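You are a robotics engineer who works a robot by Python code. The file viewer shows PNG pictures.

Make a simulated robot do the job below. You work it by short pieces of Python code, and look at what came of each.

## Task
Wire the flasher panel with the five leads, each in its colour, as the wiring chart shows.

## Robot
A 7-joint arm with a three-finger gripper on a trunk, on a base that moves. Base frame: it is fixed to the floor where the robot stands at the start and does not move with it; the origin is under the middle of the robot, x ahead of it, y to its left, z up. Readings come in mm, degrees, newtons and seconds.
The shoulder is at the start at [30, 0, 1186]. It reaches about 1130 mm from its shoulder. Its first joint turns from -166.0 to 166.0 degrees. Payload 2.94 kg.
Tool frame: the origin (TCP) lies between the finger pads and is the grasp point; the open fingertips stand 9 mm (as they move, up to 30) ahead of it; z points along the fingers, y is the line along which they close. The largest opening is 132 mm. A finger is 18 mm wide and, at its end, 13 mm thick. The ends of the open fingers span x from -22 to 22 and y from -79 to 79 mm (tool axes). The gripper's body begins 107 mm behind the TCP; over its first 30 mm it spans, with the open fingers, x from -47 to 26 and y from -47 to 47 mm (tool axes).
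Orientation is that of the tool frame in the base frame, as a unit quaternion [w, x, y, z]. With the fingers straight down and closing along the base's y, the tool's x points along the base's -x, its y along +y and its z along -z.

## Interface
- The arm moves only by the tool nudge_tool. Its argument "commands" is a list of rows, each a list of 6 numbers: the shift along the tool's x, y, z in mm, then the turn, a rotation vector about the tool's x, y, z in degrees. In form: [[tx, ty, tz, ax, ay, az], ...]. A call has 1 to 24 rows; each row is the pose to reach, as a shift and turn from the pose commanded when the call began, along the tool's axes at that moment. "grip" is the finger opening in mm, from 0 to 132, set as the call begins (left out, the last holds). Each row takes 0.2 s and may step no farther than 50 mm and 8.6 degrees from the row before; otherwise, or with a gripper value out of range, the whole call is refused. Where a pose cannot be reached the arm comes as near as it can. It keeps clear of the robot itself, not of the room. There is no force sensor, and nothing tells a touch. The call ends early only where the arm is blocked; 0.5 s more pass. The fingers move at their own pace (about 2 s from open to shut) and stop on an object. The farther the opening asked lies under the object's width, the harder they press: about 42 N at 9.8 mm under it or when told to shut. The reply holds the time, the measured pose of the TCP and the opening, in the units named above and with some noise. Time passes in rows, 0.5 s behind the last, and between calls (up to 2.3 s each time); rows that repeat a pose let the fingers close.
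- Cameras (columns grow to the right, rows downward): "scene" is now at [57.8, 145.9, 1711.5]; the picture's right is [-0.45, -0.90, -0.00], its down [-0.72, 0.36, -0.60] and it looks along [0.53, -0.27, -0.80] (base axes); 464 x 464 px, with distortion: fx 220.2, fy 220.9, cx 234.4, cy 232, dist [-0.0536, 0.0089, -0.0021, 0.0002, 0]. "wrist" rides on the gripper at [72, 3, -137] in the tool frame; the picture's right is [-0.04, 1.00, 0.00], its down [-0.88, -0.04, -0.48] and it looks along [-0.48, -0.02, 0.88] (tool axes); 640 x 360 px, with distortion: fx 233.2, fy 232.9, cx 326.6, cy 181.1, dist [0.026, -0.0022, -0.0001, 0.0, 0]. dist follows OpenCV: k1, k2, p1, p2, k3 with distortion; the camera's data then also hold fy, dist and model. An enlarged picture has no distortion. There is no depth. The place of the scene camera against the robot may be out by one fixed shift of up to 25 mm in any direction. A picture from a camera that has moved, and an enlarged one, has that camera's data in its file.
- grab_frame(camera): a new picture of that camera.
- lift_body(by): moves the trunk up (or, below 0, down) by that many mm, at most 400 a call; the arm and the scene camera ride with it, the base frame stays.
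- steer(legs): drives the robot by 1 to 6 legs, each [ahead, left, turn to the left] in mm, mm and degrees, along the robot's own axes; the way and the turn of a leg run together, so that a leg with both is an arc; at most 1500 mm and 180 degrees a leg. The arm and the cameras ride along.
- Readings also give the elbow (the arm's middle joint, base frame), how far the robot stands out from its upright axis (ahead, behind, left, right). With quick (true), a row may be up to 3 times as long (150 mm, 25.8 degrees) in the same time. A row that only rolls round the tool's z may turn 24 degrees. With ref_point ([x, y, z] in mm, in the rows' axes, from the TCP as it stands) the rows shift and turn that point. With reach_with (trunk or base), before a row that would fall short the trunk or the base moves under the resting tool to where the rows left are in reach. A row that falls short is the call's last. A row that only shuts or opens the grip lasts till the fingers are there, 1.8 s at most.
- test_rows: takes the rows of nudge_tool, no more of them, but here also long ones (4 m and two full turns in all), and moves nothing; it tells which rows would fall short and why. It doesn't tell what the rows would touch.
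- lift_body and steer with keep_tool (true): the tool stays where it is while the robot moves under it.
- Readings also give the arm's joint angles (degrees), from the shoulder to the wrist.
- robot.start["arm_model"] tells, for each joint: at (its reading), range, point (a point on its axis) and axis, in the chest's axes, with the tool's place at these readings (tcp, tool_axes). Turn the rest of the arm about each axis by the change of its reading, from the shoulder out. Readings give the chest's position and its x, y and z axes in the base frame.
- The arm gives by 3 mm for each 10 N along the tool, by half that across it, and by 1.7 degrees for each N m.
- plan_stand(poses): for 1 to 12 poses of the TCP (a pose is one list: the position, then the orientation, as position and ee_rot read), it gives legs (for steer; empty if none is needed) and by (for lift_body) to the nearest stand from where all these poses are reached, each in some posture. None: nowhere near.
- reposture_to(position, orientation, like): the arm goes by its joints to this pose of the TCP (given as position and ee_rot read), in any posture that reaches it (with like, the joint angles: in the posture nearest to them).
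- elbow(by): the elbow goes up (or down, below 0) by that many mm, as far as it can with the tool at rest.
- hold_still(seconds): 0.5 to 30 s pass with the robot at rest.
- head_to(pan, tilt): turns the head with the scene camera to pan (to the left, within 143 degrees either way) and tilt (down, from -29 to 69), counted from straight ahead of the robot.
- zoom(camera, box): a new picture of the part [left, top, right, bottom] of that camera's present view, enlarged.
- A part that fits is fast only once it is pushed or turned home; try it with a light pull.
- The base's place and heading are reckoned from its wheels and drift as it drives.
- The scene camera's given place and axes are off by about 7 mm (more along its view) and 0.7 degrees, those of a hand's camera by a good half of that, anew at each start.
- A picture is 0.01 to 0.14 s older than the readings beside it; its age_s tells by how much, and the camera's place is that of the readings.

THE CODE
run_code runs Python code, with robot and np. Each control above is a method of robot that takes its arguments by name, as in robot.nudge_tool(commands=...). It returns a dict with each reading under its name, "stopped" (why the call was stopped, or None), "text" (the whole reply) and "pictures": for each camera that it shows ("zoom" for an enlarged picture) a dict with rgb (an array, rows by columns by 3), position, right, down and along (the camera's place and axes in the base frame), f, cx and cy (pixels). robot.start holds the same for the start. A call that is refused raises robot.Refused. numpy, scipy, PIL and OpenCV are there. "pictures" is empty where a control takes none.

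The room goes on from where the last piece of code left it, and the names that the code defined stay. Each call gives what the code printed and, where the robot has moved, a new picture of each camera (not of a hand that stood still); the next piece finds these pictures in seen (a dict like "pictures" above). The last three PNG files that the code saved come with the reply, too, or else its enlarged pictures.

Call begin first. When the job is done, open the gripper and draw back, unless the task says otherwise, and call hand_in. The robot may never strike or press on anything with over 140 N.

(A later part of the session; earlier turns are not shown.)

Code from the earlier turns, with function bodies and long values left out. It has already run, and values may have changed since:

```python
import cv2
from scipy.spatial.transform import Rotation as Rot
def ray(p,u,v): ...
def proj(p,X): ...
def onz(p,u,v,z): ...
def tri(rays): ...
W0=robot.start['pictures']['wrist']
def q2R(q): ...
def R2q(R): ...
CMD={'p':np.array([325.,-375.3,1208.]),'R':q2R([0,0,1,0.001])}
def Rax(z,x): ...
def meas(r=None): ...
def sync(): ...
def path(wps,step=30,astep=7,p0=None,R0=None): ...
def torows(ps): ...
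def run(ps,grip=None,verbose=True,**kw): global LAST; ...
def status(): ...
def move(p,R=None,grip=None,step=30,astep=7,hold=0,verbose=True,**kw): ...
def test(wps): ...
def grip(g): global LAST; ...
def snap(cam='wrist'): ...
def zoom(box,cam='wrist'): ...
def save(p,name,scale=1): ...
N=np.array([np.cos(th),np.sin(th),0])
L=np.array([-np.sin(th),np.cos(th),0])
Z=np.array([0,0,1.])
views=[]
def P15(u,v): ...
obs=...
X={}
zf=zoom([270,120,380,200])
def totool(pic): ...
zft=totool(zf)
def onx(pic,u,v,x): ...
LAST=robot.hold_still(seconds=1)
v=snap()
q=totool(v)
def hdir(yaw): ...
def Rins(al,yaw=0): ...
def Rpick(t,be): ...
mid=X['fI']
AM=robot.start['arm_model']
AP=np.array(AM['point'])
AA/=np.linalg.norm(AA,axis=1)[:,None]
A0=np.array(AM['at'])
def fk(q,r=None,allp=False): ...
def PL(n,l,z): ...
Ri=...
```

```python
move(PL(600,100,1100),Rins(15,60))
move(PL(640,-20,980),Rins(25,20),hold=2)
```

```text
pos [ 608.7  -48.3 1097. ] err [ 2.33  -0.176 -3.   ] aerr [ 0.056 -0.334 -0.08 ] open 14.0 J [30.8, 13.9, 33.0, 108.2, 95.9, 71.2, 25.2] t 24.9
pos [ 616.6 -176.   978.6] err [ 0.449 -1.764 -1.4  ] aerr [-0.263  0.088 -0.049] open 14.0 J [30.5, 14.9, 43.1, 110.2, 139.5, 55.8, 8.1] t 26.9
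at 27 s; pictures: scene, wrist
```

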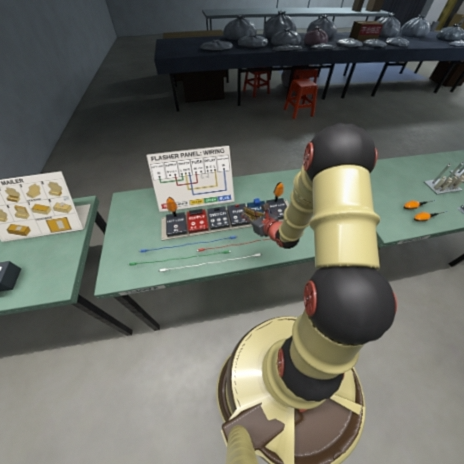

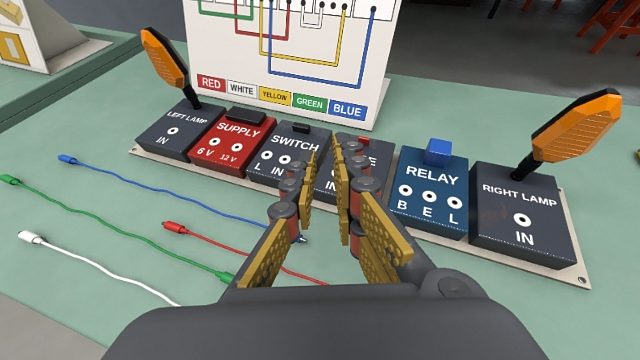

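```python
SK=['RL','rL','rE','rB','fO','fI','sR','sI','sL','12','6','LL']
SX={k:X[k].copy() for k in SK}
def rays_und(p,uv):
    uv=np.asarray(uv,float)
    if p.get('dist') is not None:
        K=np.array([[p['f'],0,p['cx']],[0,p.get('fy',p['f']),p['cy']],[0,0,1.]])
        xy=cv2.undistortPoints(uv.reshape(-1,1,2),K,np.array(p['dist'],float))[:,0]
    else: xy=(uv-[p['cx'],p['cy']])/p['f']
    return xy[:,:1]*p['right']+xy[:,1:]*p['down']+p['along']
def fitcirc(P):
    A=np.c_[2*P,np.ones(len(P))];b=(P**2).sum(1);s=np.linalg.lstsq(A,b,rcond=None)[0]
    c=s[:2];r=np.sqrt(s[2]+c@c);return c,r,np.linalg.norm(P-c,axis=1)-r
def rings_in(pic,pred,tol=12):
    g=pic['rgb'].min(2).astype(np.float32)
    out={}
    H,W=g.shape
    for k,P in pred.items():
        if (P-pic['position'])@pic['along']<30: continue
        u=proj(pic,P)
        rad=pic['f']*22/((P-pic['position'])@pic['along'])
        if not(0<u[0]<W and 0<u[1]<H): continue
        x0,x1,y0,y1=int(max(0,u[0]-rad)),int(min(W,u[0]+rad)),int(max(0,u[1]-rad)),int(min(H,u[1]+rad))
        c=g[y0:y1,x0:x1]
        hi=np.percentile(c,98);lo=np.percentile(c,30)
        if hi-lo<40: continue
        S=4
        cb=cv2.resize(c,None,fx=S,fy=S,interpolation=cv2.INTER_CUBIC)
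        m=(cb>(hi+lo)/2).astype(np.uint8)
        cs,hh=cv2.findContours(m,cv2.RETR_CCOMP,cv2.CHAIN_APPROX_NONE)
        best=None
        for ct,h in zip(cs,hh[0] if hh is not None else []):
            if h[3]!=-1 or h[2]==-1 or len(ct)<40: continue
            uv=(ct[:,0,:]+0.5)/S-0.5+[x0,y0]
            D=rays_und(pic,uv);Q=pic['position']+D*((P[2]-pic['position'][2])/D[:,2])[:,None]
            cc,r,e=fitcirc(Q[:,:2])
            if 7<r<11.5 and e.std()<0.35 and np.linalg.norm(cc-P[:2])<tol:
                if best is None or e.std()<best[2]: best=(np.r_[cc,P[2]],r,e.std())
        if best: 
            R=np.array([pic['right'],pic['down'],pic['along']]); v=R@(best[0]-pic['position'])
            out[k]=dict(P=best[0],r=best[1],e=best[2],xy=v[:2]/v[2],depth=v[2])
    return out
def survey(pred=None,keys=None):
    pred=pred or SX
    full=snap(); res={}
    for k,P in pred.items():
        if keys and k not in keys: continue
        dep=(P-full['position'])@full['along']
        if dep<30: continue
        u=proj(full,P)
        if not(15<u[0]<625 and 10<u[1]<290): continue
        w=max(54,233*36/dep); h=w*9/16
        u0=np.clip(u[0],w,640-w);v0=np.clip(u[1],h,360-h)
        zp=zoom([u0-w,v0-h,u0+w,v0+h])
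        res.update(rings_in(zp,{k:P}))
    return dict(pic=full,rings=res,tcp=meas(),J=LAST['joint angles'],cmd=(CMD['p'].copy(),CMD['R'].copy()))
CAL=[]
def calview(p,R,g=None):
    move(p,R,grip=g,hold=3)
    s=survey();CAL.append(s)
    print({k:(np.round(v['P'][:2]-SX[k][:2],1).tolist(),round(v['r'],2)) for k,v in s['rings'].items()})
calview(PL(640,-20,980),Rins(25,20),100)
calview(PL(680,-20,900),Rins(10,20))
save(CAL[-1]['pic'],'a')
```

```text
pos [ 616.5 -177.4  979.3] err [ 0.349 -3.164 -0.7  ] aerr [-0.255 -0.07  -0.048] open 100.2 J [30.5, 14.8, 43.1, 110.2, 139.6, 55.9, 8.1] t 29.0
{'RL': ([10.8, 4.1], np.float64(9.07))}
pos [ 656.4 -184.7  898.2] err [ 1.437 -0.787 -1.8  ] aerr [ 0.112 -0.002 -0.07 ] open 100.2 J [30.4, 33.9, 50.3, 92.4, 143.3, 77.7, 2.0] t 30.7
{}
at 31 s; pictures: scene, wrist, a.png
```

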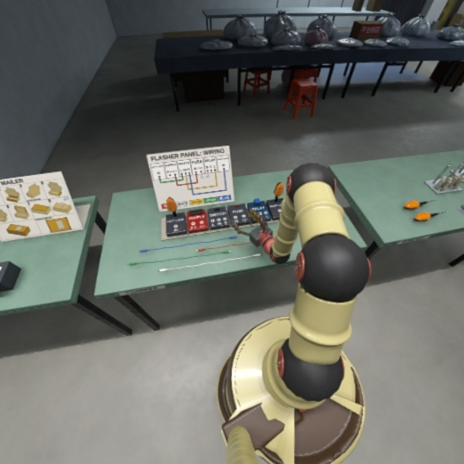

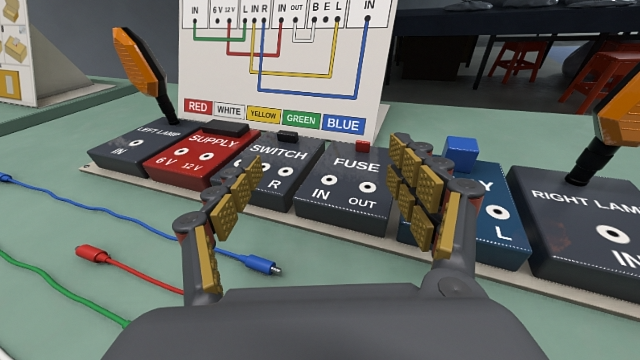

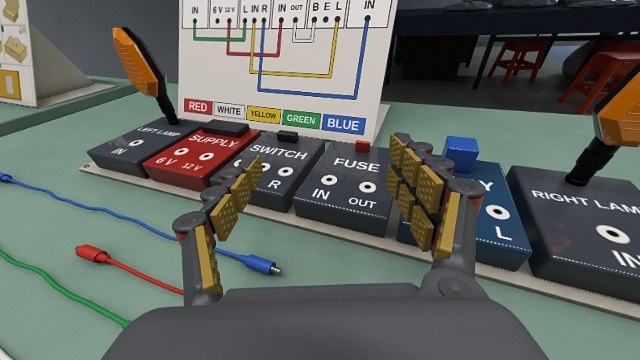

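```python
f=CAL[-1]['pic']
for k,uv in [('RL',(612,234)),('rL',(497,212)),('fO',(367,187)),('fI',(329,180)),('sR',(285,171)),('12',(206,157)),('6',(182,152)),('LL',(137,143))]:
    P,e=tri([ray(views[i],*P15(u,v)) for i,u,v in obs[k]]+[ray(f,*uv)])
    print(k,P,round(P@N,1),round(P@L,1),np.round(e,1),proj(f,X[k]))
```

```text
RL [ 671.527 -412.176  828.034] 751.3 -237.5 [4.6 4.3 8.2] [631.632 247.843]
rL [ 688.553 -336.235  828.472] 749.4 -159.7 [5.  3.8 2.7 9.4] [508.996 225.25 ]
fO [ 715.682 -222.515  832.934] 748.3 -42.8 [6.9 3.2 7.9] [375.266 198.375]
fI [ 725.004 -181.857  834.546] 747.5 -1.1 [6.5 3.3 6.7] [336.466 190.052]
sR [ 739.852 -125.142  834.207] 748.2 57.6 [4.4 3.4 4.7] [290.6   180.686]
12 [771.544 -12.864 830.819] 751.7 174.2 [4.4 3.5 4.5] [212.654 165.655]
6 [787.647  29.626 826.865] 757.1 219.3 [4.8 2.8 5.4] [186.777 159.301]
LL [809.481 112.42  826.842] 758.2 304.9 [5.2 3.4 5.8] [142.805 150.733]
at 31 s; pictures: none, as the robot has not moved
```

```python
LM=dict(RL=-275,rL=-197,rE=-165,rB=-133,fO=-77,fI=-33,sR=23,sI=55,sL=87,**{'12':143,'6':187},LL=275)
a,b=np.array([675,-412,830.]),np.array([812,118,830.])
for k in SK: SX[k]=a+(b-a)*(LM[k]+275)/550
import functools
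_ri=rings_in
def rings_in(pic,pred,tol=15): return _ri(pic,pred,tol)
def show(s): print({k:(np.round(v['P'][:2]-SX[k][:2],1).tolist(),round(float(v['r']),2)) for k,v in s['rings'].items()})
def calview(p,R,g=None):
    move(p,R,grip=g,hold=3)
    s=survey();CAL.append(s);show(s)
CAL=[]
calview(PL(680,-20,900),Rins(10,20))
calview(PL(690,-130,900),Rins(10,20))
calview(PL(690,70,900),Rins(10,25))
calview(PL(650,100,950),Rins(25,35))
calview(PL(640,-20,980),Rins(25,20))
calview(PL(680,-100,980),Rins(45,20))
save(CAL[-1]['pic'],'a')
```

```text
pos [ 656.3 -184.9  898.2] err [ 1.337 -0.987 -1.8  ] aerr [ 0.112 -0.002 -0.07 ] open 100.2 J [30.4, 33.9, 50.4, 92.4, 143.3, 77.7, 2.0] t 31.5
{'RL': ([3.5, 4.1], 8.99), 'rL': ([3.7, 3.7], 8.99), 'fO': ([4.0, 3.2], 8.96), 'fI': ([4.1, 3.0], 8.99), 'sR': ([4.2, 2.8], 8.99), '12': ([4.5, 2.5], 8.96), '6': ([4.6, 2.4], 8.98), 'LL': ([4.8, 2.2], 8.99)}
pos [ 639.8 -295.1  898.9] err [ 1.746 -2.035 -1.1  ] aerr [ 0.121 -0.163 -0.069] open 100.2 J [43.0, 37.6, 46.6, 86.7, 129.5, 74.5, 7.0] t 33.0
{'rL': ([4.7, 2.0], 8.98), 'rE': ([4.8, 1.8], 8.97), 'rB': ([4.9, 1.7], 8.97), 'fO': ([5.1, 1.6], 8.94), 'sR': ([5.5, 1.3], 8.97), 'sI': ([5.6, 1.2], 8.97), 'sL': ([5.7, 1.2], 8.98), '12': ([6.0, 1.3], 8.93), '6': ([6.3, 1.3], 8.97), 'LL': ([6.8, 1.5], 9.04)}
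pos [687.  -97.7 899.6] err [ 0.561  1.305 -0.4  ] aerr [-0.121  0.259  0.006] open 100.2 J [20.6, 33.2, 50.8, 91.9, 148.0, 76.6, 2.0] t 35.2
{'rE': ([6.2, 3.8], 8.98), 'rB': ([6.3, 3.6], 8.99), 'sR': ([6.8, 2.8], 8.99), 'sI': ([6.9, 2.7], 8.99), 'sL': ([7.0, 2.6], 8.99), '12': ([7.3, 2.5], 8.96), 'LL': ([7.8, 2.2], 9.02)}
pos [655.  -58.6 950.9] err [0.116 1.62  0.9  ] aerr [-0.151 -0.113  0.065] open 100.2 J [20.3, 19.7, 44.3, 104.3, 134.2, 56.6, 9.0] t 36.7
{'rE': ([0.7, 8.0], 8.88), 'rB': ([0.8, 7.5], 8.89), 'fO': ([1.0, 6.7], 8.86), 'sI': ([1.3, 4.9], 8.88), 'sL': ([1.4, 4.4], 8.91), '12': ([1.7, 3.9], 8.88), '6': ([1.8, 3.4], 8.92), 'LL': ([2.2, 2.7], 8.93)}
pos [ 618.3 -174.7  977.9] err [ 2.149 -0.464 -2.1  ] aerr [-0.255 -0.07  -0.048] open 100.2 J [30.1, 13.8, 44.9, 108.9, 139.7, 55.4, 8.4] t 38.3
{'RL': ([1.9, 5.0], 8.9), 'fO': ([2.6, 2.6], 8.89), 'fI': ([2.7, 2.1], 8.93), 'sR': ([3.0, 1.6], 8.94), 'sI': ([3.1, 1.4], 8.94), 'sL': ([3.3, 1.2], 8.96), '12': ([3.6, 1.0], 8.93), '6': ([3.8, 0.8], 8.97), 'LL': ([4.4, 0.5], 8.98)}
pos [ 635.1 -261.4  980.5] err [-0.509  0.136  0.5  ] aerr [-0.163  0.131 -0.231] open 100.2 J [34.0, 20.4, 27.1, 105.0, 109.3, 28.6, 37.6] t 39.6
{'rE': ([-3.3, 1.2], 8.85), 'rB': ([-3.2, 0.6], 8.85), 'fO': ([-3.2, -0.4], 8.82), 'fI': ([-3.2, -1.2], 8.86), 'sR': ([-3.1, -2.1], 8.87), 'sI': ([-3.0, -2.6], 8.87), 'sL': ([-3.0, -3.0], 8.88), '12': ([-2.8, -3.7], 8.85), '6': ([-2.7, -4.3], 8.89), 'LL': ([-2.5, -5.4], 8.9)}
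at 40 s; pictures: scene, wrist, a.png
```

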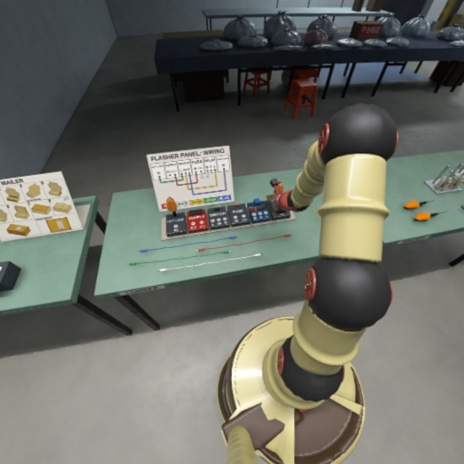

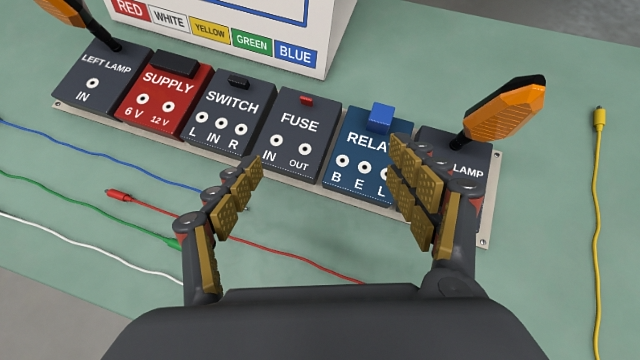

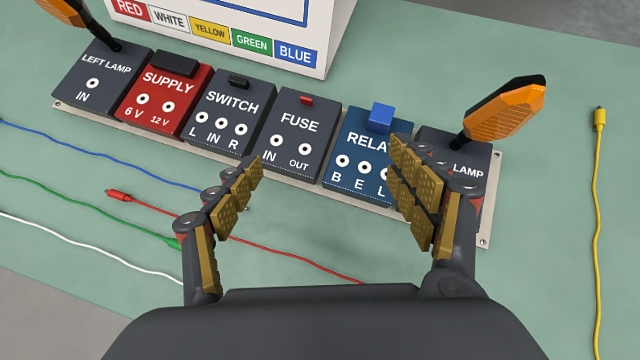

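```python
wp=[(PL(680,-60,1000),Rins(70,50)),(PL(670,0,1000),Rins(90,90)),(PL(680,100,950),Rins(98,90)),(PL(670,100,980),Rins(90,130)),(PL(650,30,960),Rins(90,180))]
t=test(wp)
if 'every row' in t['text']:
    for p,R in wp: calview(p,R)
save(CAL[-3]['pic'],'a')
```

```text
would fall short: row 3, 4 (row 3: joint 7 at its end (1 is at the shoulder); short by 64.0 mm and 101.0 degrees; another posture of the arm reaches the last pose; with reach_with the robot looks for a place from which the rows are in reach)
at 40 s; pictures: scene, wrist, a.png
```

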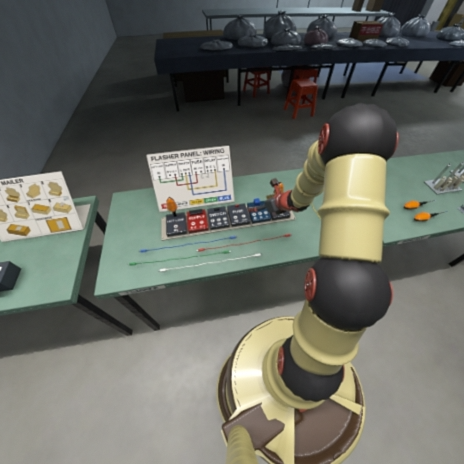

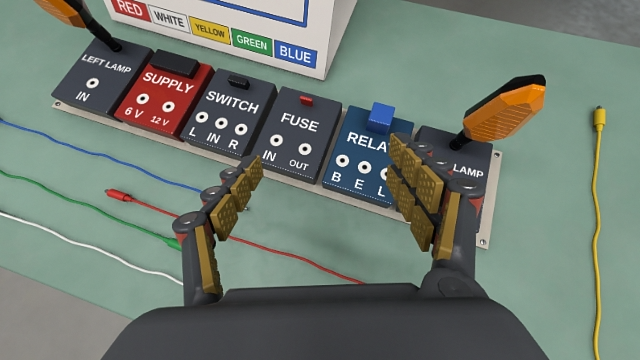

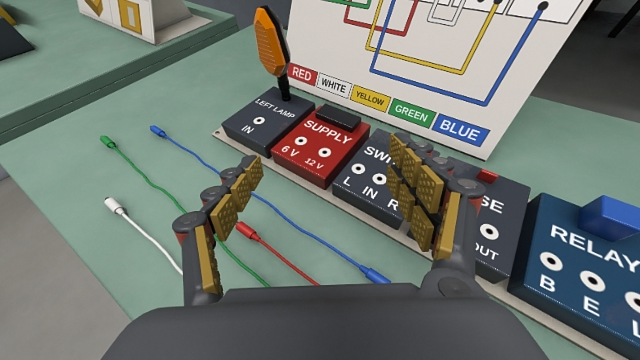

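```python
def Rins(al,yaw=0):
    a=np.radians(al); h=hdir(yaw); return Rax(np.cos(a)*h-np.sin(a)*Z,np.sin(a)*h+np.cos(a)*Z)
wp=[(PL(680,-60,1000),Rins(70,50)),(PL(670,0,1000),Rins(90,90)),(PL(680,100,950),Rins(98,90)),(PL(670,100,980),Rins(90,130)),(PL(650,30,960),Rins(90,180))]
t=test(wp)
if 'every row' in t['text']:
    for p,R in wp: calview(p,R)
save(CAL[-3]['pic'],'a')
```

```text
every row is in reach
pos [ 646.8 -222.8  999.8] err [ 1.514 -0.075 -0.2  ] aerr [-0.019  0.138  0.073] open 100.2 J [27.2, 34.1, 2.5, 100.6, 30.4, 37.2, 93.3] t 41.6
{'rB': ([-6.2, 3.8], 8.8), 'fO': ([-6.2, 2.6], 8.77), 'fI': ([-6.2, 1.5], 8.82), 'sR': ([-6.1, 0.4], 8.82), 'sI': ([-6.0, -0.2], 8.83), 'sL': ([-6.0, -0.9], 8.85)}
pos [ 651.7 -163.2 1000.4] err [ 1.602 -1.112  0.4  ] aerr [-0.141  0.181  0.031] open 100.2 J [14.8, 36.9, 1.0, 94.7, -0.1, 47.2, 89.3] t 43.9
{'RL': ([-11.4, 7.0], 8.71), 'rL': ([-11.4, 4.6], 8.74), 'rE': ([-11.4, 3.5], 8.73), 'rB': ([-11.4, 2.6], 8.76), 'fO': ([-11.3, 1.0], 8.73), 'fI': ([-11.2, -0.4], 8.74), 'sR': ([-11.2, -2.0], 8.76), 'sI': ([-11.1, -2.9], 8.77)}
pos [684.9 -69.8 951. ] err [ 0.907 -2.323  1.   ] aerr [ 0.039 -0.274 -0.313] open 100.2 J [2.9, 42.2, 2.8, 90.4, -10.8, 46.2, 109.0] t 46.1
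{'RL': ([-9.6, 7.6], 8.68), 'rL': ([-9.6, 5.0], 8.73), 'rE': ([-9.6, 3.9], 8.72), 'rB': ([-9.6, 2.9], 8.72), 'fO': ([-9.5, 1.3], 8.71), 'fI': ([-9.6, -0.1], 8.76), 'sI': ([-9.4, -2.6], 8.77), 'sL': ([-9.3, -3.5], 8.78), '12': ([-9.2, -4.9], 8.75)}
pos [676.6 -65.2 979.1] err [ 2.31  -0.142 -0.9  ] aerr [-0.097  0.061 -0.169] open 100.2 J [5.9, 38.0, 3.0, 92.9, 0.0, 45.9, 58.1] t 47.9
{'rL': ([-8.5, 4.5], 8.78), 'rE': ([-8.4, 3.7], 8.76), 'rB': ([-8.4, 2.8], 8.76), 'fO': ([-8.3, 1.5], 8.73), 'fI': ([-8.3, 0.3], 8.74), 'sR': ([-8.2, -1.1], 8.74), 'sI': ([-8.2, -2.0], 8.77), '12': ([-8.1, -4.2], 8.72), '6': ([-8.0, -5.4], 8.75)}
pos [ 638.8 -129.   960.3] err [ 0.85 -0.86  0.3 ] aerr [-0.114  0.014 -0.009] open 100.2 J [12.0, 35.5, 5.9, 96.7, 0.0, 41.5, 2.0] t 51.1
{'RL': ([-7.5, 2.0], 8.85), 'rL': ([-7.4, 0.6], 8.84), 'fO': ([-7.2, -1.8], 8.76), 'fI': ([-7.2, -2.9], 8.8), 'sR': ([-7.2, -4.2], 8.78), 'sI': ([-7.2, -5.0], 8.78), 'LL': ([-7.4, -11.4], 8.75)}
at 51 s; pictures: scene, wrist, a.png
```

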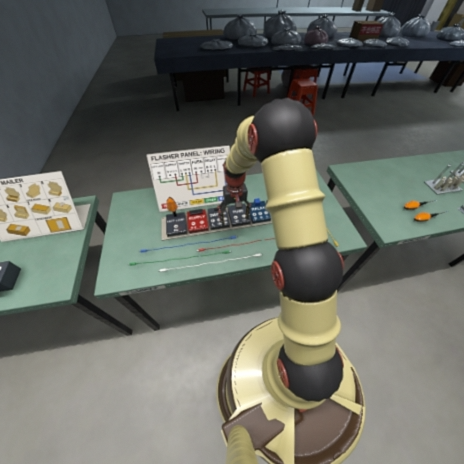

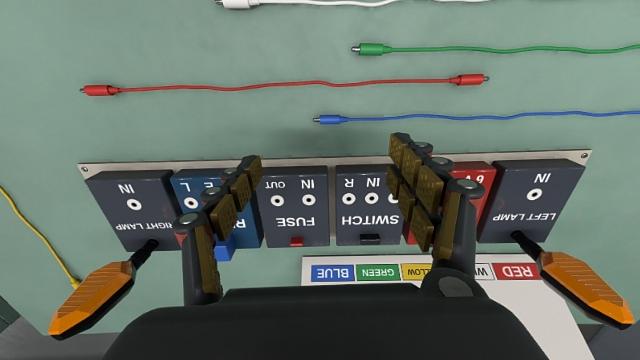

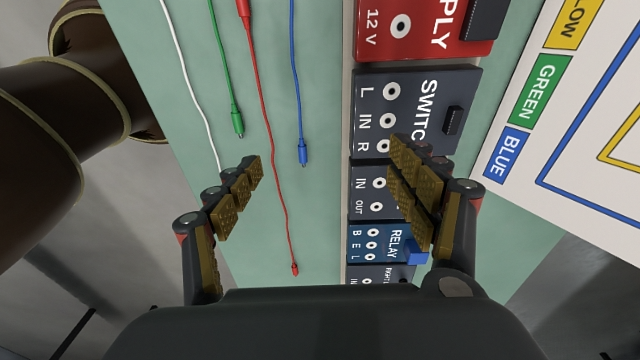

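```python
from scipy.optimize import least_squares
def orth(R):
    U,_,Vt=np.linalg.svd(R);return U@Vt
def campose(pic): return np.array(pic['position'],float),orth(np.column_stack([pic['right'],pic['down'],pic['along']]))
def sockets(pp):
    c=pp[:3];a=np.radians(pp[3]);d=np.array([-np.sin(a),np.cos(a),0])
    return {k:c+d*LM[k] for k in SK}
Rc0=orth(np.column_stack([[-0.044,0.999,0],np.cross([-0.475,-0.02,0.88],[-0.044,0.999,0]),[-0.475,-0.02,0.88]])); tc0=np.array([72,3,-137.])
def basepose(s,src):
    if src=='cam': return campose(s['pic'])
    if src=='tcp': p,R=s['tcp']
    elif src=='cmd': p,R=s['cmd']
    elif src=='fk': p,R=fk(s['J'])
    return p+R@tc0,R@Rc0
def ba(CALS,src,sp=1.5,sa=0.2):
    n=len(CALS)
    def res(x,split=False):
        S=sockets(x[:4]);out=[];pri=[]
        for i,s in enumerate(CALS):
            p,R=basepose(s,src)
            e=x[10+6*i:16+6*i]
            p2=p+R@x[4:7]+e[:3];R2=Rot.from_rotvec(np.radians(e[3:])).as_matrix()@R@Rot.from_rotvec(np.radians(x[7:10])).as_matrix()
            for k,v in s['rings'].items():
                c=R2.T@(S[k]-p2);out+=list((c[:2]/c[2]-v['xy'])*233/0.08)
            pri+=list(e[:3]/sp)+list(e[3:]/sa)
        pri+=list(x[4:7]/5)+list(x[7:10]/0.6)
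        if split: return np.array(out),np.array(pri)
        return np.r_[out,pri]
    x0=np.r_[743,-147,828,-14.5,np.zeros(6+6*n)]
    r=least_squares(res,x0);o,p=res(r.x,True)
    print(src,'cost',round(r.cost,1),'px rms',round(o.std()*0.08,3),'panel',r.x[:4],'mount',r.x[4:10])
    return r.x
BA={}
for src in ('cam','tcp','cmd','fk'):
    BA[src]=x=ba(CAL,src); E=x[10:].reshape(-1,6); print(' err rms',E.std(0))
print(BA['cam'][10:].reshape(-1,6)); print(BA['tcp'][10:].reshape(-1,6))
```

```text
cam cost 11.1 px rms 0.018 panel [ 739.034 -148.574  834.003  -14.954] mount [  1.442   2.466 -12.411  -0.141   0.229   0.15 ]
 err rms [0.673 0.622 0.522 0.033 0.047 0.033]
tcp cost 11.2 px rms 0.018 panel [ 739.238 -148.115  835.692  -14.953] mount [  1.169   2.308 -13.313  -0.115   0.242   0.106]
 err rms [0.415 0.653 0.521 0.043 0.034 0.056]
cmd cost 15.1 px rms 0.018 panel [ 738.039 -147.883  835.171  -14.881] mount [  1.279   2.643 -12.545  -0.2     0.237   0.099]
 err rms [0.715 0.829 0.72  0.106 0.057 0.082]
fk cost 11.4 px rms 0.018 panel [ 738.211 -146.622  838.421  -14.991] mount [  2.104   2.458 -13.623  -0.091   0.193   0.198]
 err rms [0.514 0.571 0.562 0.041 0.032 0.046]
[[ 0.774 -0.933 -0.096  0.031 -0.054 -0.053]
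 [-0.844 -0.072  0.258  0.012  0.024 -0.026]
 [-1.234  0.272  0.163  0.041  0.047 -0.007]
 [ 0.132 -0.353 -0.122  0.018 -0.015  0.041]
 [-0.268  0.414 -0.037 -0.063  0.051 -0.002]
 [ 1.     1.132 -0.197  0.024 -0.065 -0.009]
 [-0.641 -0.736  0.198  0.015  0.038 -0.016]
 [ 0.563 -0.34   1.339 -0.016 -0.093  0.025]
 [ 0.525  0.999 -0.662 -0.029  0.002 -0.021]
 [-0.164 -0.229 -0.092 -0.04   0.024  0.01 ]
 [ 0.157 -0.155 -0.753 -0.04   0.037  0.075]]
[[ 0.165 -0.031  0.004 -0.011 -0.006 -0.032]
 [-0.225  0.573 -0.062 -0.059  0.039  0.03 ]
 [-0.181 -0.371  0.398  0.016 -0.023  0.024]
 [-0.308 -0.693 -1.072  0.035  0.064  0.001]
 [-0.415  0.48   0.432 -0.043  0.029  0.   ]
 [ 0.377  0.205  0.179  0.01  -0.04   0.094]
 [-0.056 -0.688  0.682  0.023 -0.031 -0.1  ]
 [ 0.41  -0.146 -0.315  0.051 -0.05  -0.059]
 [ 0.724  1.405 -0.787 -0.087  0.014  0.052]
 [-0.776 -0.973  0.525  0.043  0.014  0.059]
 [ 0.284  0.241  0.015  0.023 -0.026 -0.061]]
at 51 s; pictures: none, as the robot has not moved
```

```python
_bp=basepose
def avgR(Rs): return orth(sum(Rs))
def basepose(s,src):
    if src=='avg':
        a=[_bp(s,k) for k in('cam','tcp')]
        return np.mean([q[0] for q in a],0),avgR([q[1] for q in a])
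    return _bp(s,src)
print(np.mean([totool(s['pic'])['position'] for s in CAL],0),np.std([totool(s['pic'])['position'] for s in CAL],0))
x=BA['avg']=ba(CAL,'avg',1.0,0.15);E=x[10:].reshape(-1,6); print(' err rms',E.std(0))
MT=x[4:7].copy();MR=Rot.from_rotvec(np.radians(x[7:10])).as_matrix();PP=x[:4].copy()
SX=sockets(PP)
tc=tc0+Rc0@MT;Rc=Rc0@MR;print('cam in tool',tc,Rc)
def setpose(pic,p,R):
    q=dict(pic);q['position']=p;q['right'],q['down'],q['along']=R[:,0],R[:,1],R[:,2];return q
def cal(pic):
    p,R=basepose(dict(pic=pic,tcp=pic['tcp']),'avg')
    return setpose(pic,p+R@MT,R@MR)
def intool(pic): return setpose(pic,tc,Rc)
zft=intool(zf)
for n,u,v,xx in [('S tip',553,270,9),('S rear',527,385,9),('B tip',707,124,22),('B rear',735,220,22),('S2 front',518,418,9),('B2 front',737,250,22)]:
    print(n,onx(zft,u/2-.25,v/2-.25,xx))
cv_=[cal(v) for v in views]
for k,o in obs.items():
    P,e=tri([ray(cv_[i],*P15(u,v)) for i,u,v in o]); X[k]=P; print(k,P,'n,l',round(P@N,1),round(P@L,1),np.round(e,2), P-SX[k] if k in SX else '')
```

```text
[  71.616    2.854 -136.721] [0.875 0.776 1.016]
avg cost 12.4 px rms 0.018 panel [ 738.849 -148.217  835.264  -14.95 ] mount [  1.127   2.407 -13.376  -0.128   0.235   0.124]
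 err rms [0.428 0.511 0.369 0.025 0.036 0.029]
cam in tool [  76.187    4.306 -149.913] [[-0.044 -0.878 -0.477]
 [ 0.999 -0.041 -0.016]
 [-0.005 -0.477  0.879]]
S tip [ 9.    -6.878 26.822]
S rear [ 9.    -7.991  1.698]
B tip [22.     7.344 26.166]
B rear [22.     8.808  1.554]
S2 front [ 9.    -8.382 -4.443]
B2 front [22.     8.704 -4.91 ]
RL [ 666.754 -412.751  838.239] n,l 746.8 -239.2 [0.58 0.58] [-1.153  1.158  2.975]
rL [ 686.738 -337.928  835.919] n,l 748.1 -161.8 [1.29 0.9  0.45] [-1.291  0.621  0.655]
rE [ 695.142 -307.395  835.59 ] n,l 748.9 -130.1 [0.77 1.24 0.46] [-1.141  0.236  0.326]
rB [ 702.27  -276.959  837.667] n,l 748.4 -98.8 [0.96 0.96] [-2.269 -0.244  2.403]
fO [ 720.485 -223.492  832.622] n,l 753.2 -42.6 [0.77 0.77] [ 1.5   -0.882 -2.642]
fI [ 731.675 -180.907  833.407] n,l 753.7 1.5 [1.28 1.28] [ 1.339 -0.807 -1.857]
sR [ 743.443 -125.56   836.11 ] n,l 751.7 58.0 [0.5 0.5] [-1.339  0.435  0.846]
sI [753.712 -95.108 833.615] n,l 754.3 90.1 [0.02 0.02] [ 0.675 -0.03  -1.649]
sL [761.231 -63.449 835.017] n,l 754.0 122.6 [0.59 0.59] [-0.061  0.712 -0.247]
12 [776.575 -10.023 832.664] n,l 755.9 178.1 [0.08 0.08] [ 0.836  0.033 -2.599]
6 [788.639  33.635 834.262] n,l 757.1 223.4 [0.23 0.23] [ 1.55   1.181 -1.002]
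LL [812.058 118.403 832.988] n,l 759.3 311.3 [0.65 0.65] [ 2.268  0.928 -2.276]
red_r_tip [ 521.573 -398.276  806.31 ] n,l 602.4 -260.3 [0.73 0.55 0.18] 
red_l_tip [646.467  70.771 807.066] n,l 610.1 225.1 [0.66 0.97 0.32] 
wh_r_tip [ 488.97  -202.164  805.574] n,l 523.4 -77.9 [0.99 1.04 0.12] 
wh_l_tip [620.428 267.979 804.842] n,l 537.2 410.1 [0.57 0.57] 
plate_fr [ 598.798 -477.77   803.443] n,l 696.6 -318.7 [0.94 0.84 0.83]
at 51 s; pictures: none, as the robot has not moved
```

```python
za=zoom([342,30,412,70]); zb=zoom([300,100,370,140]); 
save(za,'a',2);save(zb,'b',2)
print(cal(za)['position'],za['f'])
```

```text
[ 565.552 -106.141 1110.047] 2119.8
at 51 s; pictures: a.png, b.png
```

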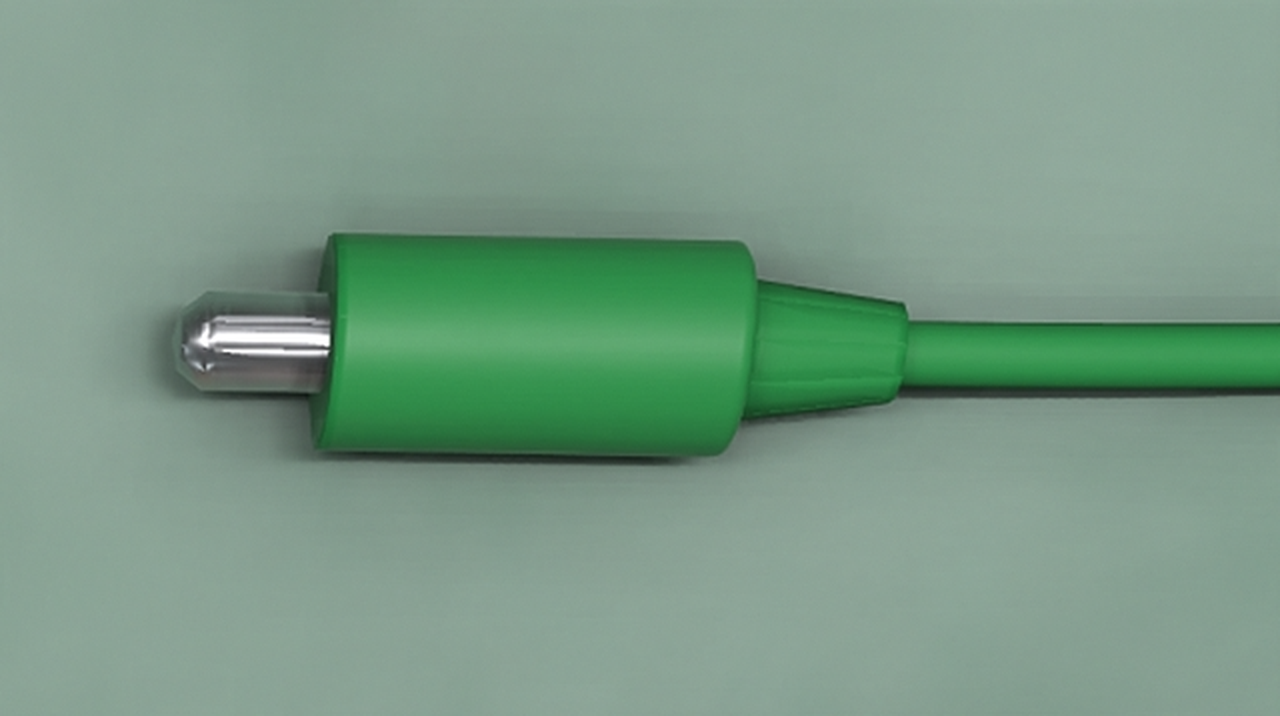

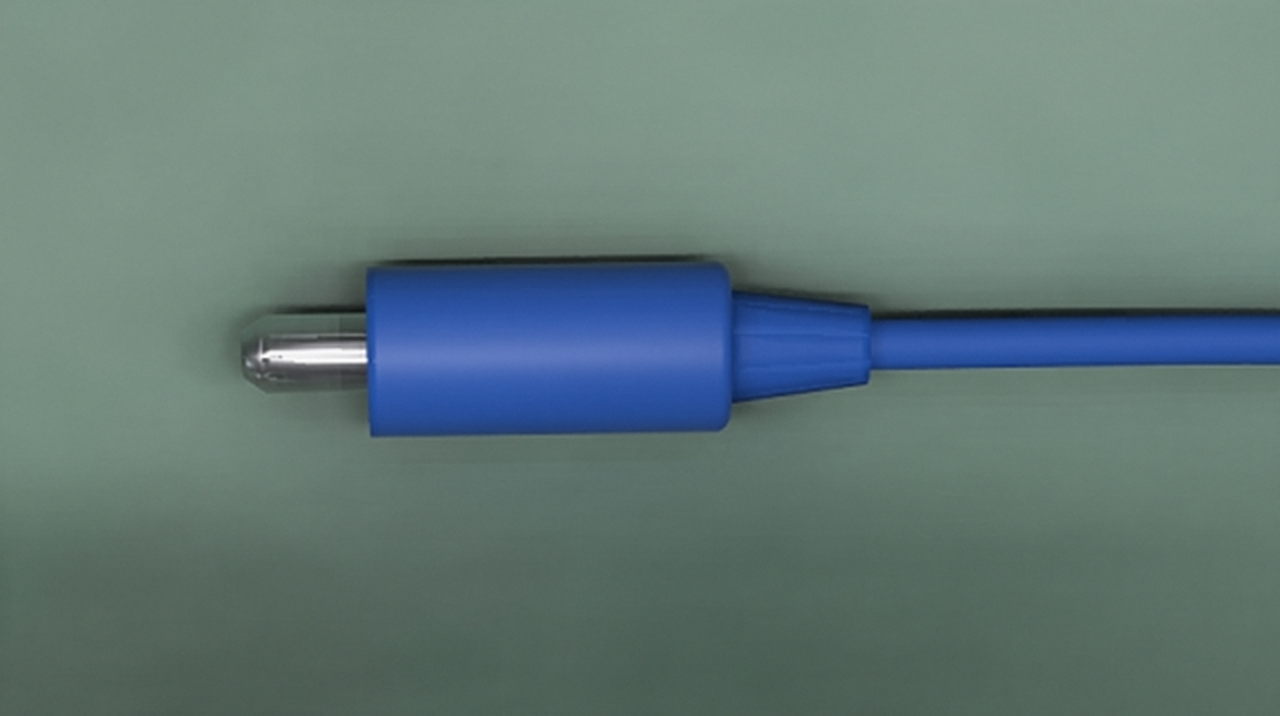

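```python
def nl(P): return np.array([P@N,P@L,P[2]])
c=cal(zb)
for n,u,v in [('tip',240,355),('pin t',330,314),('pin b',330,393),('front t',368,267),('front b',371,436),('rear t',730,262),('rear b',730,430),('sr end t',870,305),('sr end b',870,383),('cab t',1000,317),('cab b',1000,367)]:
    print(n,nl(onz(c,u/2-.25,v/2-.25,806)))
```

```text
tip [648.475  13.618 806.   ]
pin t [645.843  20.288 806.   ]
pin b [651.509  19.931 806.   ]
front t [642.643  23.209 806.   ]
front b [654.772  22.717 806.   ]
rear t [643.469  49.056 806.   ]
rear b [655.527  48.847 806.   ]
sr end t [646.97   59.044 806.   ]
sr end b [652.57   59.036 806.   ]
cab t [648.251  68.382 806.   ]
cab b [651.842  68.43  806.   ]
at 51 s; pictures: none, as the robot has not moved
```

```python
ZP=806.0
def yawof(h): return np.degrees(np.arctan2(h@L,h@N))
XF=-25.0; ZF=22.5   # plug front face centre in tool frame
def pickpose(F,t,be=2.5,up=0):
    R=Rins(90+be,yawof(-t))
    return F-R@np.array([XF,0,ZF])+up*Z,R
t=-L; F=X['red_r_tip']-9.3*t; F[2]=ZP
p,R=pickpose(F,t,up=50)
test([(p+80*Z,R),(p,R),(p-50*Z,R)])
move(p+80*Z,R,grip=30); move(p,R,hold=3)
def zoom_at(P,half=32,cam='wrist'):
    f=snap(cam); f=cal(f) if cam=='wrist' else f
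    u=proj(f,P); dep=(P-f['position'])@f['along']
    W,H=(640,360) if cam=='wrist' else (464,464)
    w=f['f']*half/dep; h=w*H/W
    if cam=='wrist': w,h=w*W/H,w
    u0=np.clip(u[0],w,W-w);v0=np.clip(u[1],h,H-h)
    zp=zoom([u0-w,v0-h,u0+w,v0+h],cam)
    return cal(zp) if cam=='wrist' else zp
zp=zoom_at(F-13*t,35); save(zp,'a',2)
```

```text
every row is in reach
pos [ 531.6 -364.1  956.2] err [ 1.497 -0.035 -1.188] aerr [-0.089  0.196  0.098] open 30.6 J [35.0, 34.2, 8.4, 96.4, -3.9, 40.0, 72.0] t 54.3
pos [ 531.6 -366.2  877.3] err [ 1.497 -2.135 -0.088] aerr [-0.248  0.217  0.189] open 30.6 J [35.1, 40.0, 11.7, 94.4, -4.7, 32.9, 72.7] t 55.7
at 56 s; pictures: scene, wrist, a.png
```

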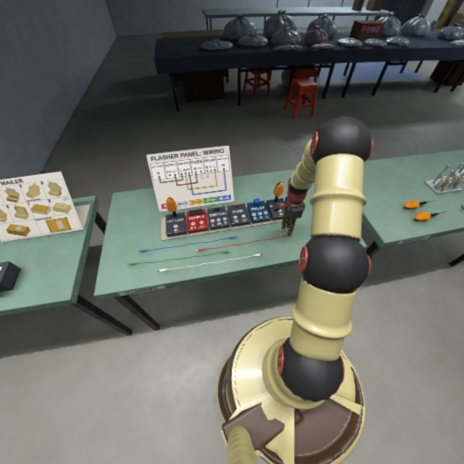

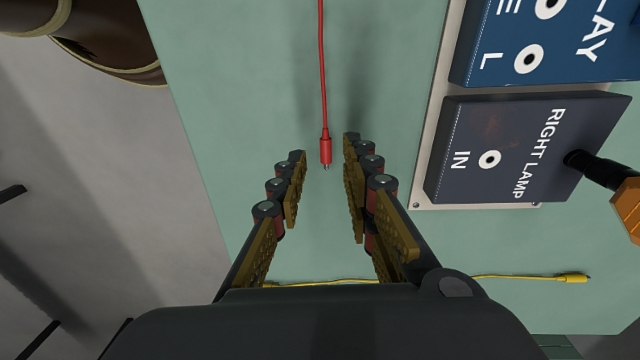

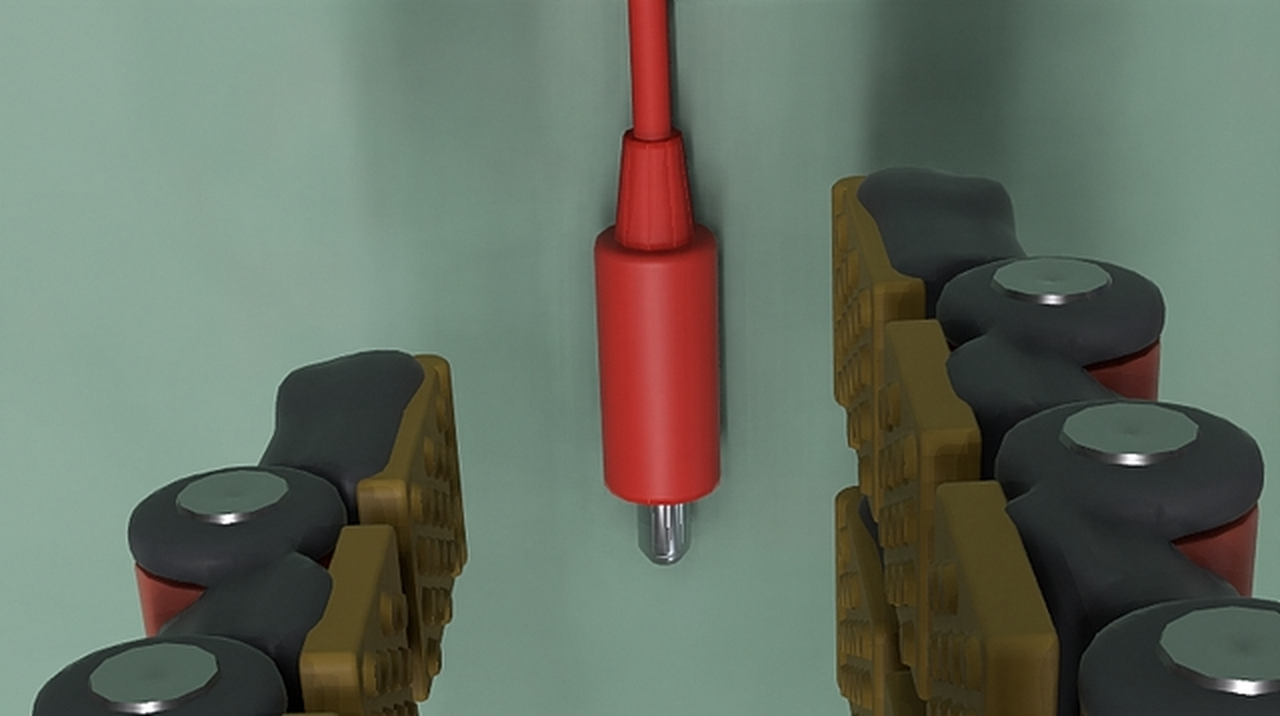

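```python
from scipy.spatial import ConvexHull
def cscore(rgb,col):
    a=rgb.astype(np.float32);r,g,b=a[...,0],a[...,1],a[...,2];s=r+g+b+12
    if col=='red': return ((r-np.maximum(g,b))/s-0.17)
    if col=='blue': return ((b-np.maximum(g,r))/s-0.08)
    if col=='green': return ((g-np.maximum(b,r))/s-0.135)
    if col=='yellow': return np.minimum(np.minimum((g-b)/s-0.13,(r-g)/s+0.01),(r-110)/500)
    if col=='white': return np.minimum(((r-g)/s+0.022),(b-110)/1000)
def cmask_pts(pic,col):
    sc=cv2.GaussianBlur(cscore(pic['rgb'],col),(0,0),0.8);S=3
    m=(cv2.resize(sc,None,fx=S,fy=S,interpolation=cv2.INTER_CUBIC)>0).astype(np.uint8)
    cs,_=cv2.findContours(m,cv2.RETR_EXTERNAL,cv2.CHAIN_APPROX_NONE)
    cs=[c[:,0,:] for c in cs if len(c)>150]
    if not cs: return np.zeros((0,2))
    return (np.vstack(cs)[::4]+0.5)/S-0.5
PARTS={'body':[(0,5.9),(-0.3,6),(-24.7,6),(-25.6,5.6),(-26,4.8)],'sr':[(-26,4),(-35.7,2.8),(-36,2.5)],'pin':[(0,2.8),(7,2.8),(8.7,1.7),(9.3,0.8)]}
def ringpts(F,t,prof,n=40):
    a=np.cross(t,[0.3,0.5,0.81]);a/=np.linalg.norm(a);b=np.cross(t,a);ph=np.arange(n)*2*np.pi/n
    C=np.outer(np.cos(ph),a)+np.outer(np.sin(ph),b)
    return np.vstack([F+s*t+r*C for s,r in prof])
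def pj(pic,P):
    Y=(P-pic['position'])@np.column_stack([pic['right'],pic['down'],pic['along']])
    return Y[...,:2]/Y[...,2:]*pic['f']+[pic['cx'],pic['cy']]
def sdist(pic,F,t,uv,parts=('body','sr')):
    ds=[]
    for k in parts:
        h=ConvexHull(pj(pic,ringpts(F,t,PARTS[k])));ds.append((uv@h.equations[:,:2].T+h.equations[:,2]).max(1))
    return np.min(ds,0)
def unit(v): v=np.array(v,float);return v/np.linalg.norm(v)
def fitplug(pics,col,F,t,mode='table',gates=(5,2,0.8),prior=None):
    if isinstance(pics,dict): pics=[pics]
    F=np.array(F,float);t=unit(t);U=[cmask_pts(p,col) for p in pics]
    for gate in gates:
        k=[(F-p['position'])@p['along']/p['f'] for p in pics]
        sel=[]
        for p,uv,kk in zip(pics,U,k):
            e=pj(p,np.array([F,F-35*t]));dd=e[1]-e[0];s=(uv-e[0])@dd/(dd@dd)
            sel.append(uv[(np.abs(sdist(p,F,t,uv))*kk<gate)&(s<0.97)])
        if mode=='table':
            mk=lambda x:(F+[x[0],x[1],0],Rot.from_rotvec([0,0,x[2]/20]).apply(t));n=3
        else:
            a=unit(np.cross(t,pics[0]['along']));b=np.cross(t,a)
            mk=lambda x:(F+x[:3],unit(t+a*x[3]/20+b*x[4]/20));n=5
        def res(x):
            F2,t2=mk(x);o=np.concatenate([sdist(p,F2,t2,s)*kk for p,s,kk in zip(pics,sel,k)])
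            return o if prior is None else np.r_[o,prior(F2,t2)]
        r=least_squares(res,np.zeros(n),loss='soft_l1',f_scale=gate/5,diff_step=None,x_scale=1.0,jac='3-point')
        F,t=mk(r.x)
    print('fit n',[len(s) for s in sel],'rms',round(float(np.sqrt(np.mean(r.fun**2))),3))
    return F,t
def overlay(pic,F,t,name,col=None,marks=(),S=2):
    im=cv2.resize(pic['rgb'],None,fx=S,fy=S,interpolation=cv2.INTER_CUBIC)
    if F is not None:
        for k in PARTS:
            q=pj(pic,ringpts(F,t,PARTS[k]));h=ConvexHull(q)
            cv2.polylines(im,[np.int32((q[h.vertices]*S+(S-1)/2)*16)],True,(0,255,255),1,cv2.LINE_AA,4)
    if col:
        for u in cmask_pts(pic,col)[::3]: cv2.circle(im,(int(u[0]*S+.5),int(u[1]*S+.5)),1,(255,0,255),-1)
    for P in marks:
        u=pj(pic,np.array(P))*S+(S-1)/2; cv2.drawMarker(im,(int(round(u[0])),int(round(u[1]))),(255,255,0),cv2.MARKER_CROSS,14,1)
    save(im,name)
F1,t1=fitplug(zp,'red',F,t);print(nl(F1),nl(t1),nl(F))
F2,t2=fitplug(zp,'red',F1,t1,'free',gates=(0.8,));print(nl(F2),nl(t2))
overlay(zp,F1,t1,'a','red')
```

```text
fit n [294] rms 0.22
[ 603.865 -251.523  806.   ] [-0.017 -1.     0.   ] [ 602.432 -250.965  806.   ]
fit n [294] rms 0.122
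[ 603.752 -254.575  800.501] [-0.016 -0.997  0.077]
at 56 s; pictures: a.png
```

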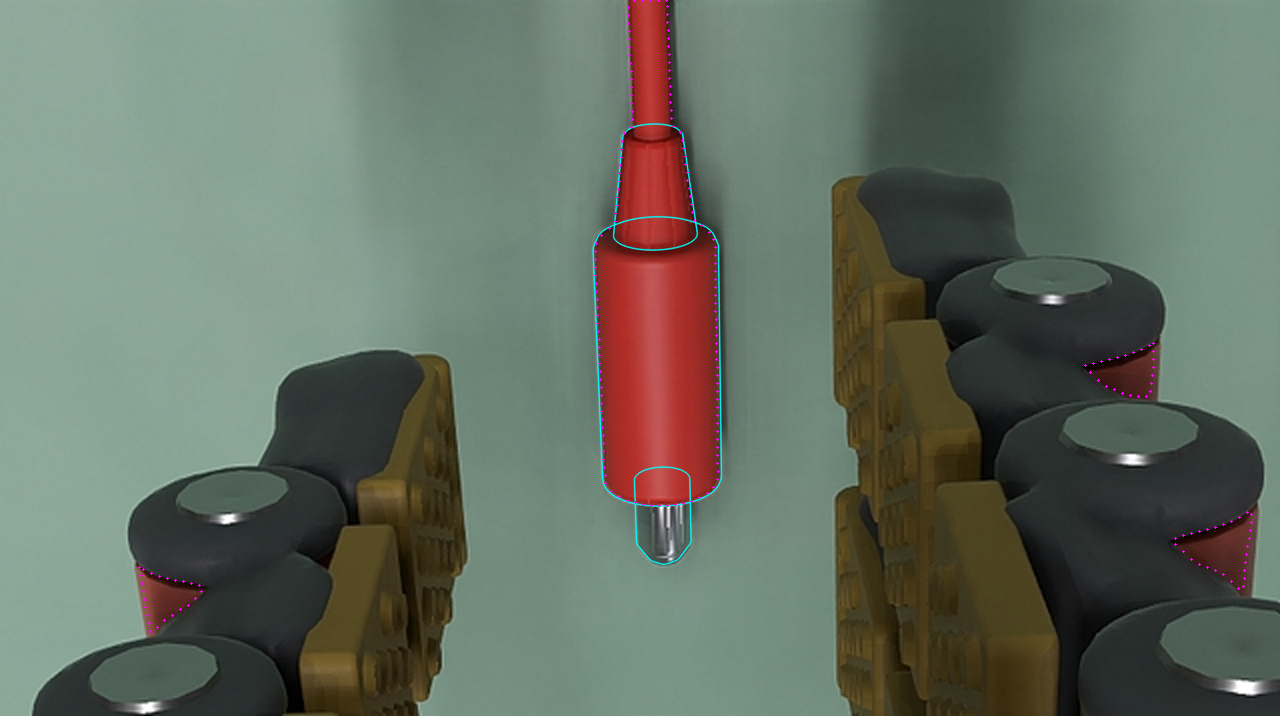

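```python
F,t=F1,t1; pics=[zp]
def tcpest():
    f=snap(); p,R=basepose(dict(pic=f,tcp=f['tcp']),'avg'); Rt=R@Rc0.T; return p-Rt@tc0,Rt
for up in (20,8,5,3):
    p,R=pickpose(F,t,up=up); move(p,R,step=10,hold=2)
    zp=zoom_at(F-13*t,30); pics.append(zp)
    Fi,ti=fitplug(zp,'red',F,t); pe,Re=tcpest(); print(up,nl(Fi),nl(ti),'tcp est err',pe-p,'plug in tool',Re.T@(Fi-pe))
Ff,tf=fitplug(pics,'red',F,t,'free');print(nl(Ff),nl(tf))
overlay(zp,Fi,ti,'a')
```

```text
pos [ 532.8 -365.7  847. ] err [ 1.018 -0.637 -0.388] aerr [-0.134 -0.147  0.017] open 30.6 J [35.1, 42.6, 12.8, 92.9, -4.9, 30.5, 74.0] t 57.1
fit n [342] rms 0.237
20 [ 603.071 -250.205  806.   ] [-0.019 -1.     0.   ] tcp est err [ 0.754 -0.145 -0.297] plug in tool [-22.773  -1.653  42.192]
pos [ 532.4 -367.   834.9] err [ 0.618 -1.937 -0.488] aerr [-0.273  0.038  0.174] open 30.6 J [35.1, 43.5, 13.2, 92.5, -5.0, 29.7, 74.0] t 58.0
fit n [336] rms 0.357
8 [ 603.16  -250.554  806.   ] [-0.017 -1.     0.   ] tcp est err [-0.163 -1.375 -0.461] plug in tool [-22.216  -1.017  30.024]
pos [ 532.8 -366.1  831.9] err [ 1.018 -1.037 -0.488] aerr [-0.273  0.038  0.174] open 30.6 J [35.1, 43.9, 13.3, 92.2, -5.0, 29.4, 74.1] t 59.3
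fit n [333] rms 0.306
5 [ 603.735 -251.143  806.   ] [-0.018 -1.     0.   ] tcp est err [ 1.244 -1.211 -0.048] plug in tool [-23.451  -1.746  27.481]
pos [ 533.  -366.8  830.4] err [ 1.218 -1.737  0.012] aerr [-0.043 -0.074  0.175] open 30.6 J [35.1, 44.0, 13.4, 92.0, -4.9, 29.4, 73.9] t 60.0
fit n [334] rms 0.316
3 [ 603.44 -251.03  806.  ] [-0.018 -1.     0.   ] tcp est err [ 1.131 -1.745  0.071] plug in tool [-22.938  -2.048  25.526]
fit n [294, 319, 333, 336, 336] rms 0.38
[ 603.24  -254.575  800.696] [-0.013 -0.993  0.114]
at 60 s; pictures: scene, wrist, a.png
```

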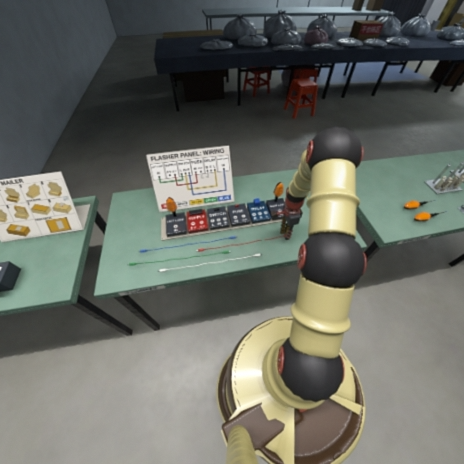

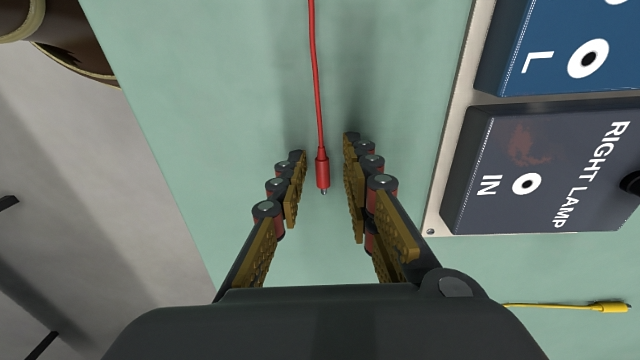

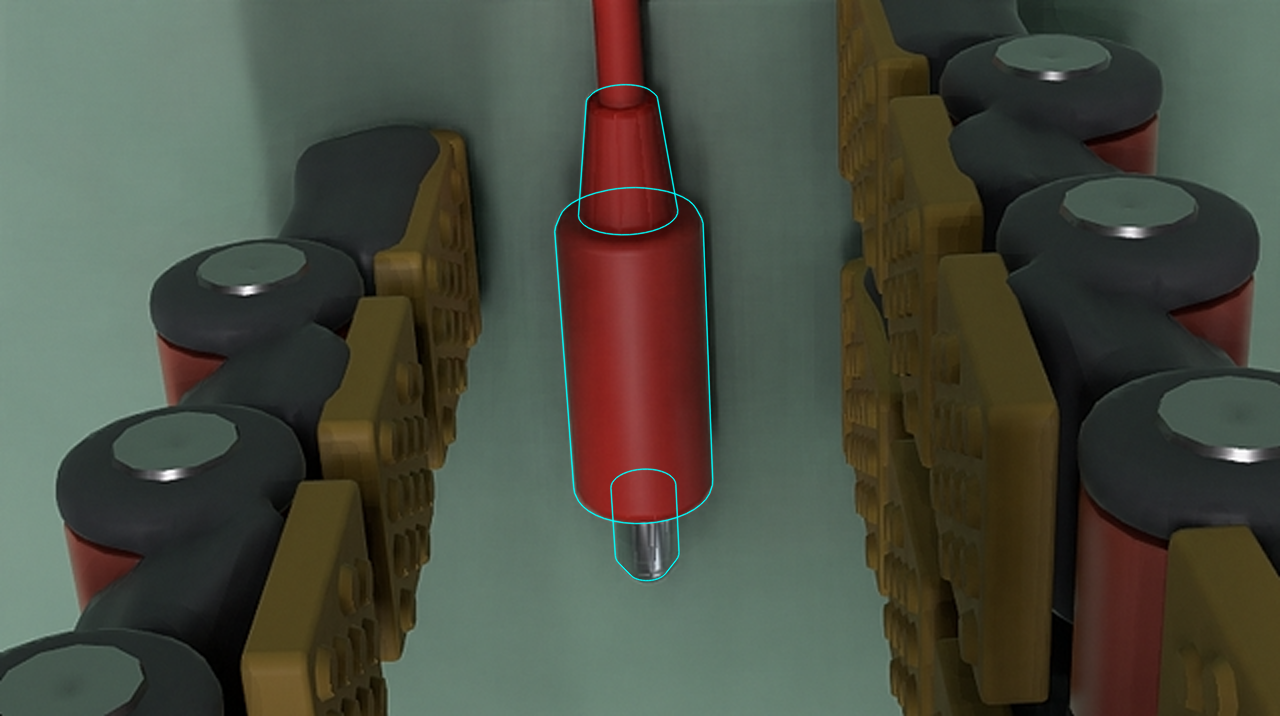

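```python
F=Fi;t=ti
p0,R=pickpose(F,t); off=-np.array([1.1,-1.5,0])
for up in (3,2,1,0,-1,-2):
    move(p0+off+up*Z,R,hold=1,verbose=False); pe,Re=tcpest()
    print(up,'read',meas()[0]-p0-up*Z,'avg',pe-p0-up*Z,'fk',fk(LAST['joint angles'])[0]-p0-up*Z,LAST['opening'])
zp=zoom_at(F-13*t,35); Fi,ti=fitplug(zp,'red',F,t); print('plug in tool',Re.T@(Fi-pe)); overlay(zp,Fi,ti,'a')
```

```text
3 read [ 0.886  0.588 -0.288] avg [ 0.511  0.358 -0.018] fk [-0.44   0.246  3.76 ] 30.6
2 read [0.886 0.788 0.712] avg [0.484 0.549 0.941] fk [-1.382  0.708  4.334] 30.6
1 read [0.786 0.788 1.612] avg [0.438 0.571 1.84 ] fk [-1.8    1.283  4.688] 30.6
0 read [ 0.586 -1.312  2.512] avg [ 0.795 -0.795  2.909] fk [-1.498  0.545  5.817] 30.6
-1 read [ 0.586 -1.312  3.512] avg [ 0.659 -0.669  3.932] fk [-1.703  0.249  7.361] 30.6
-2 read [ 0.486 -1.312  4.412] avg [ 1.561 -0.926  4.044] fk [-0.468  1.518  8.   ] 30.6
fit n [283] rms 0.342
plug in tool [-24.102  -1.523  24.514]
at 63 s; pictures: scene, wrist, a.png
```

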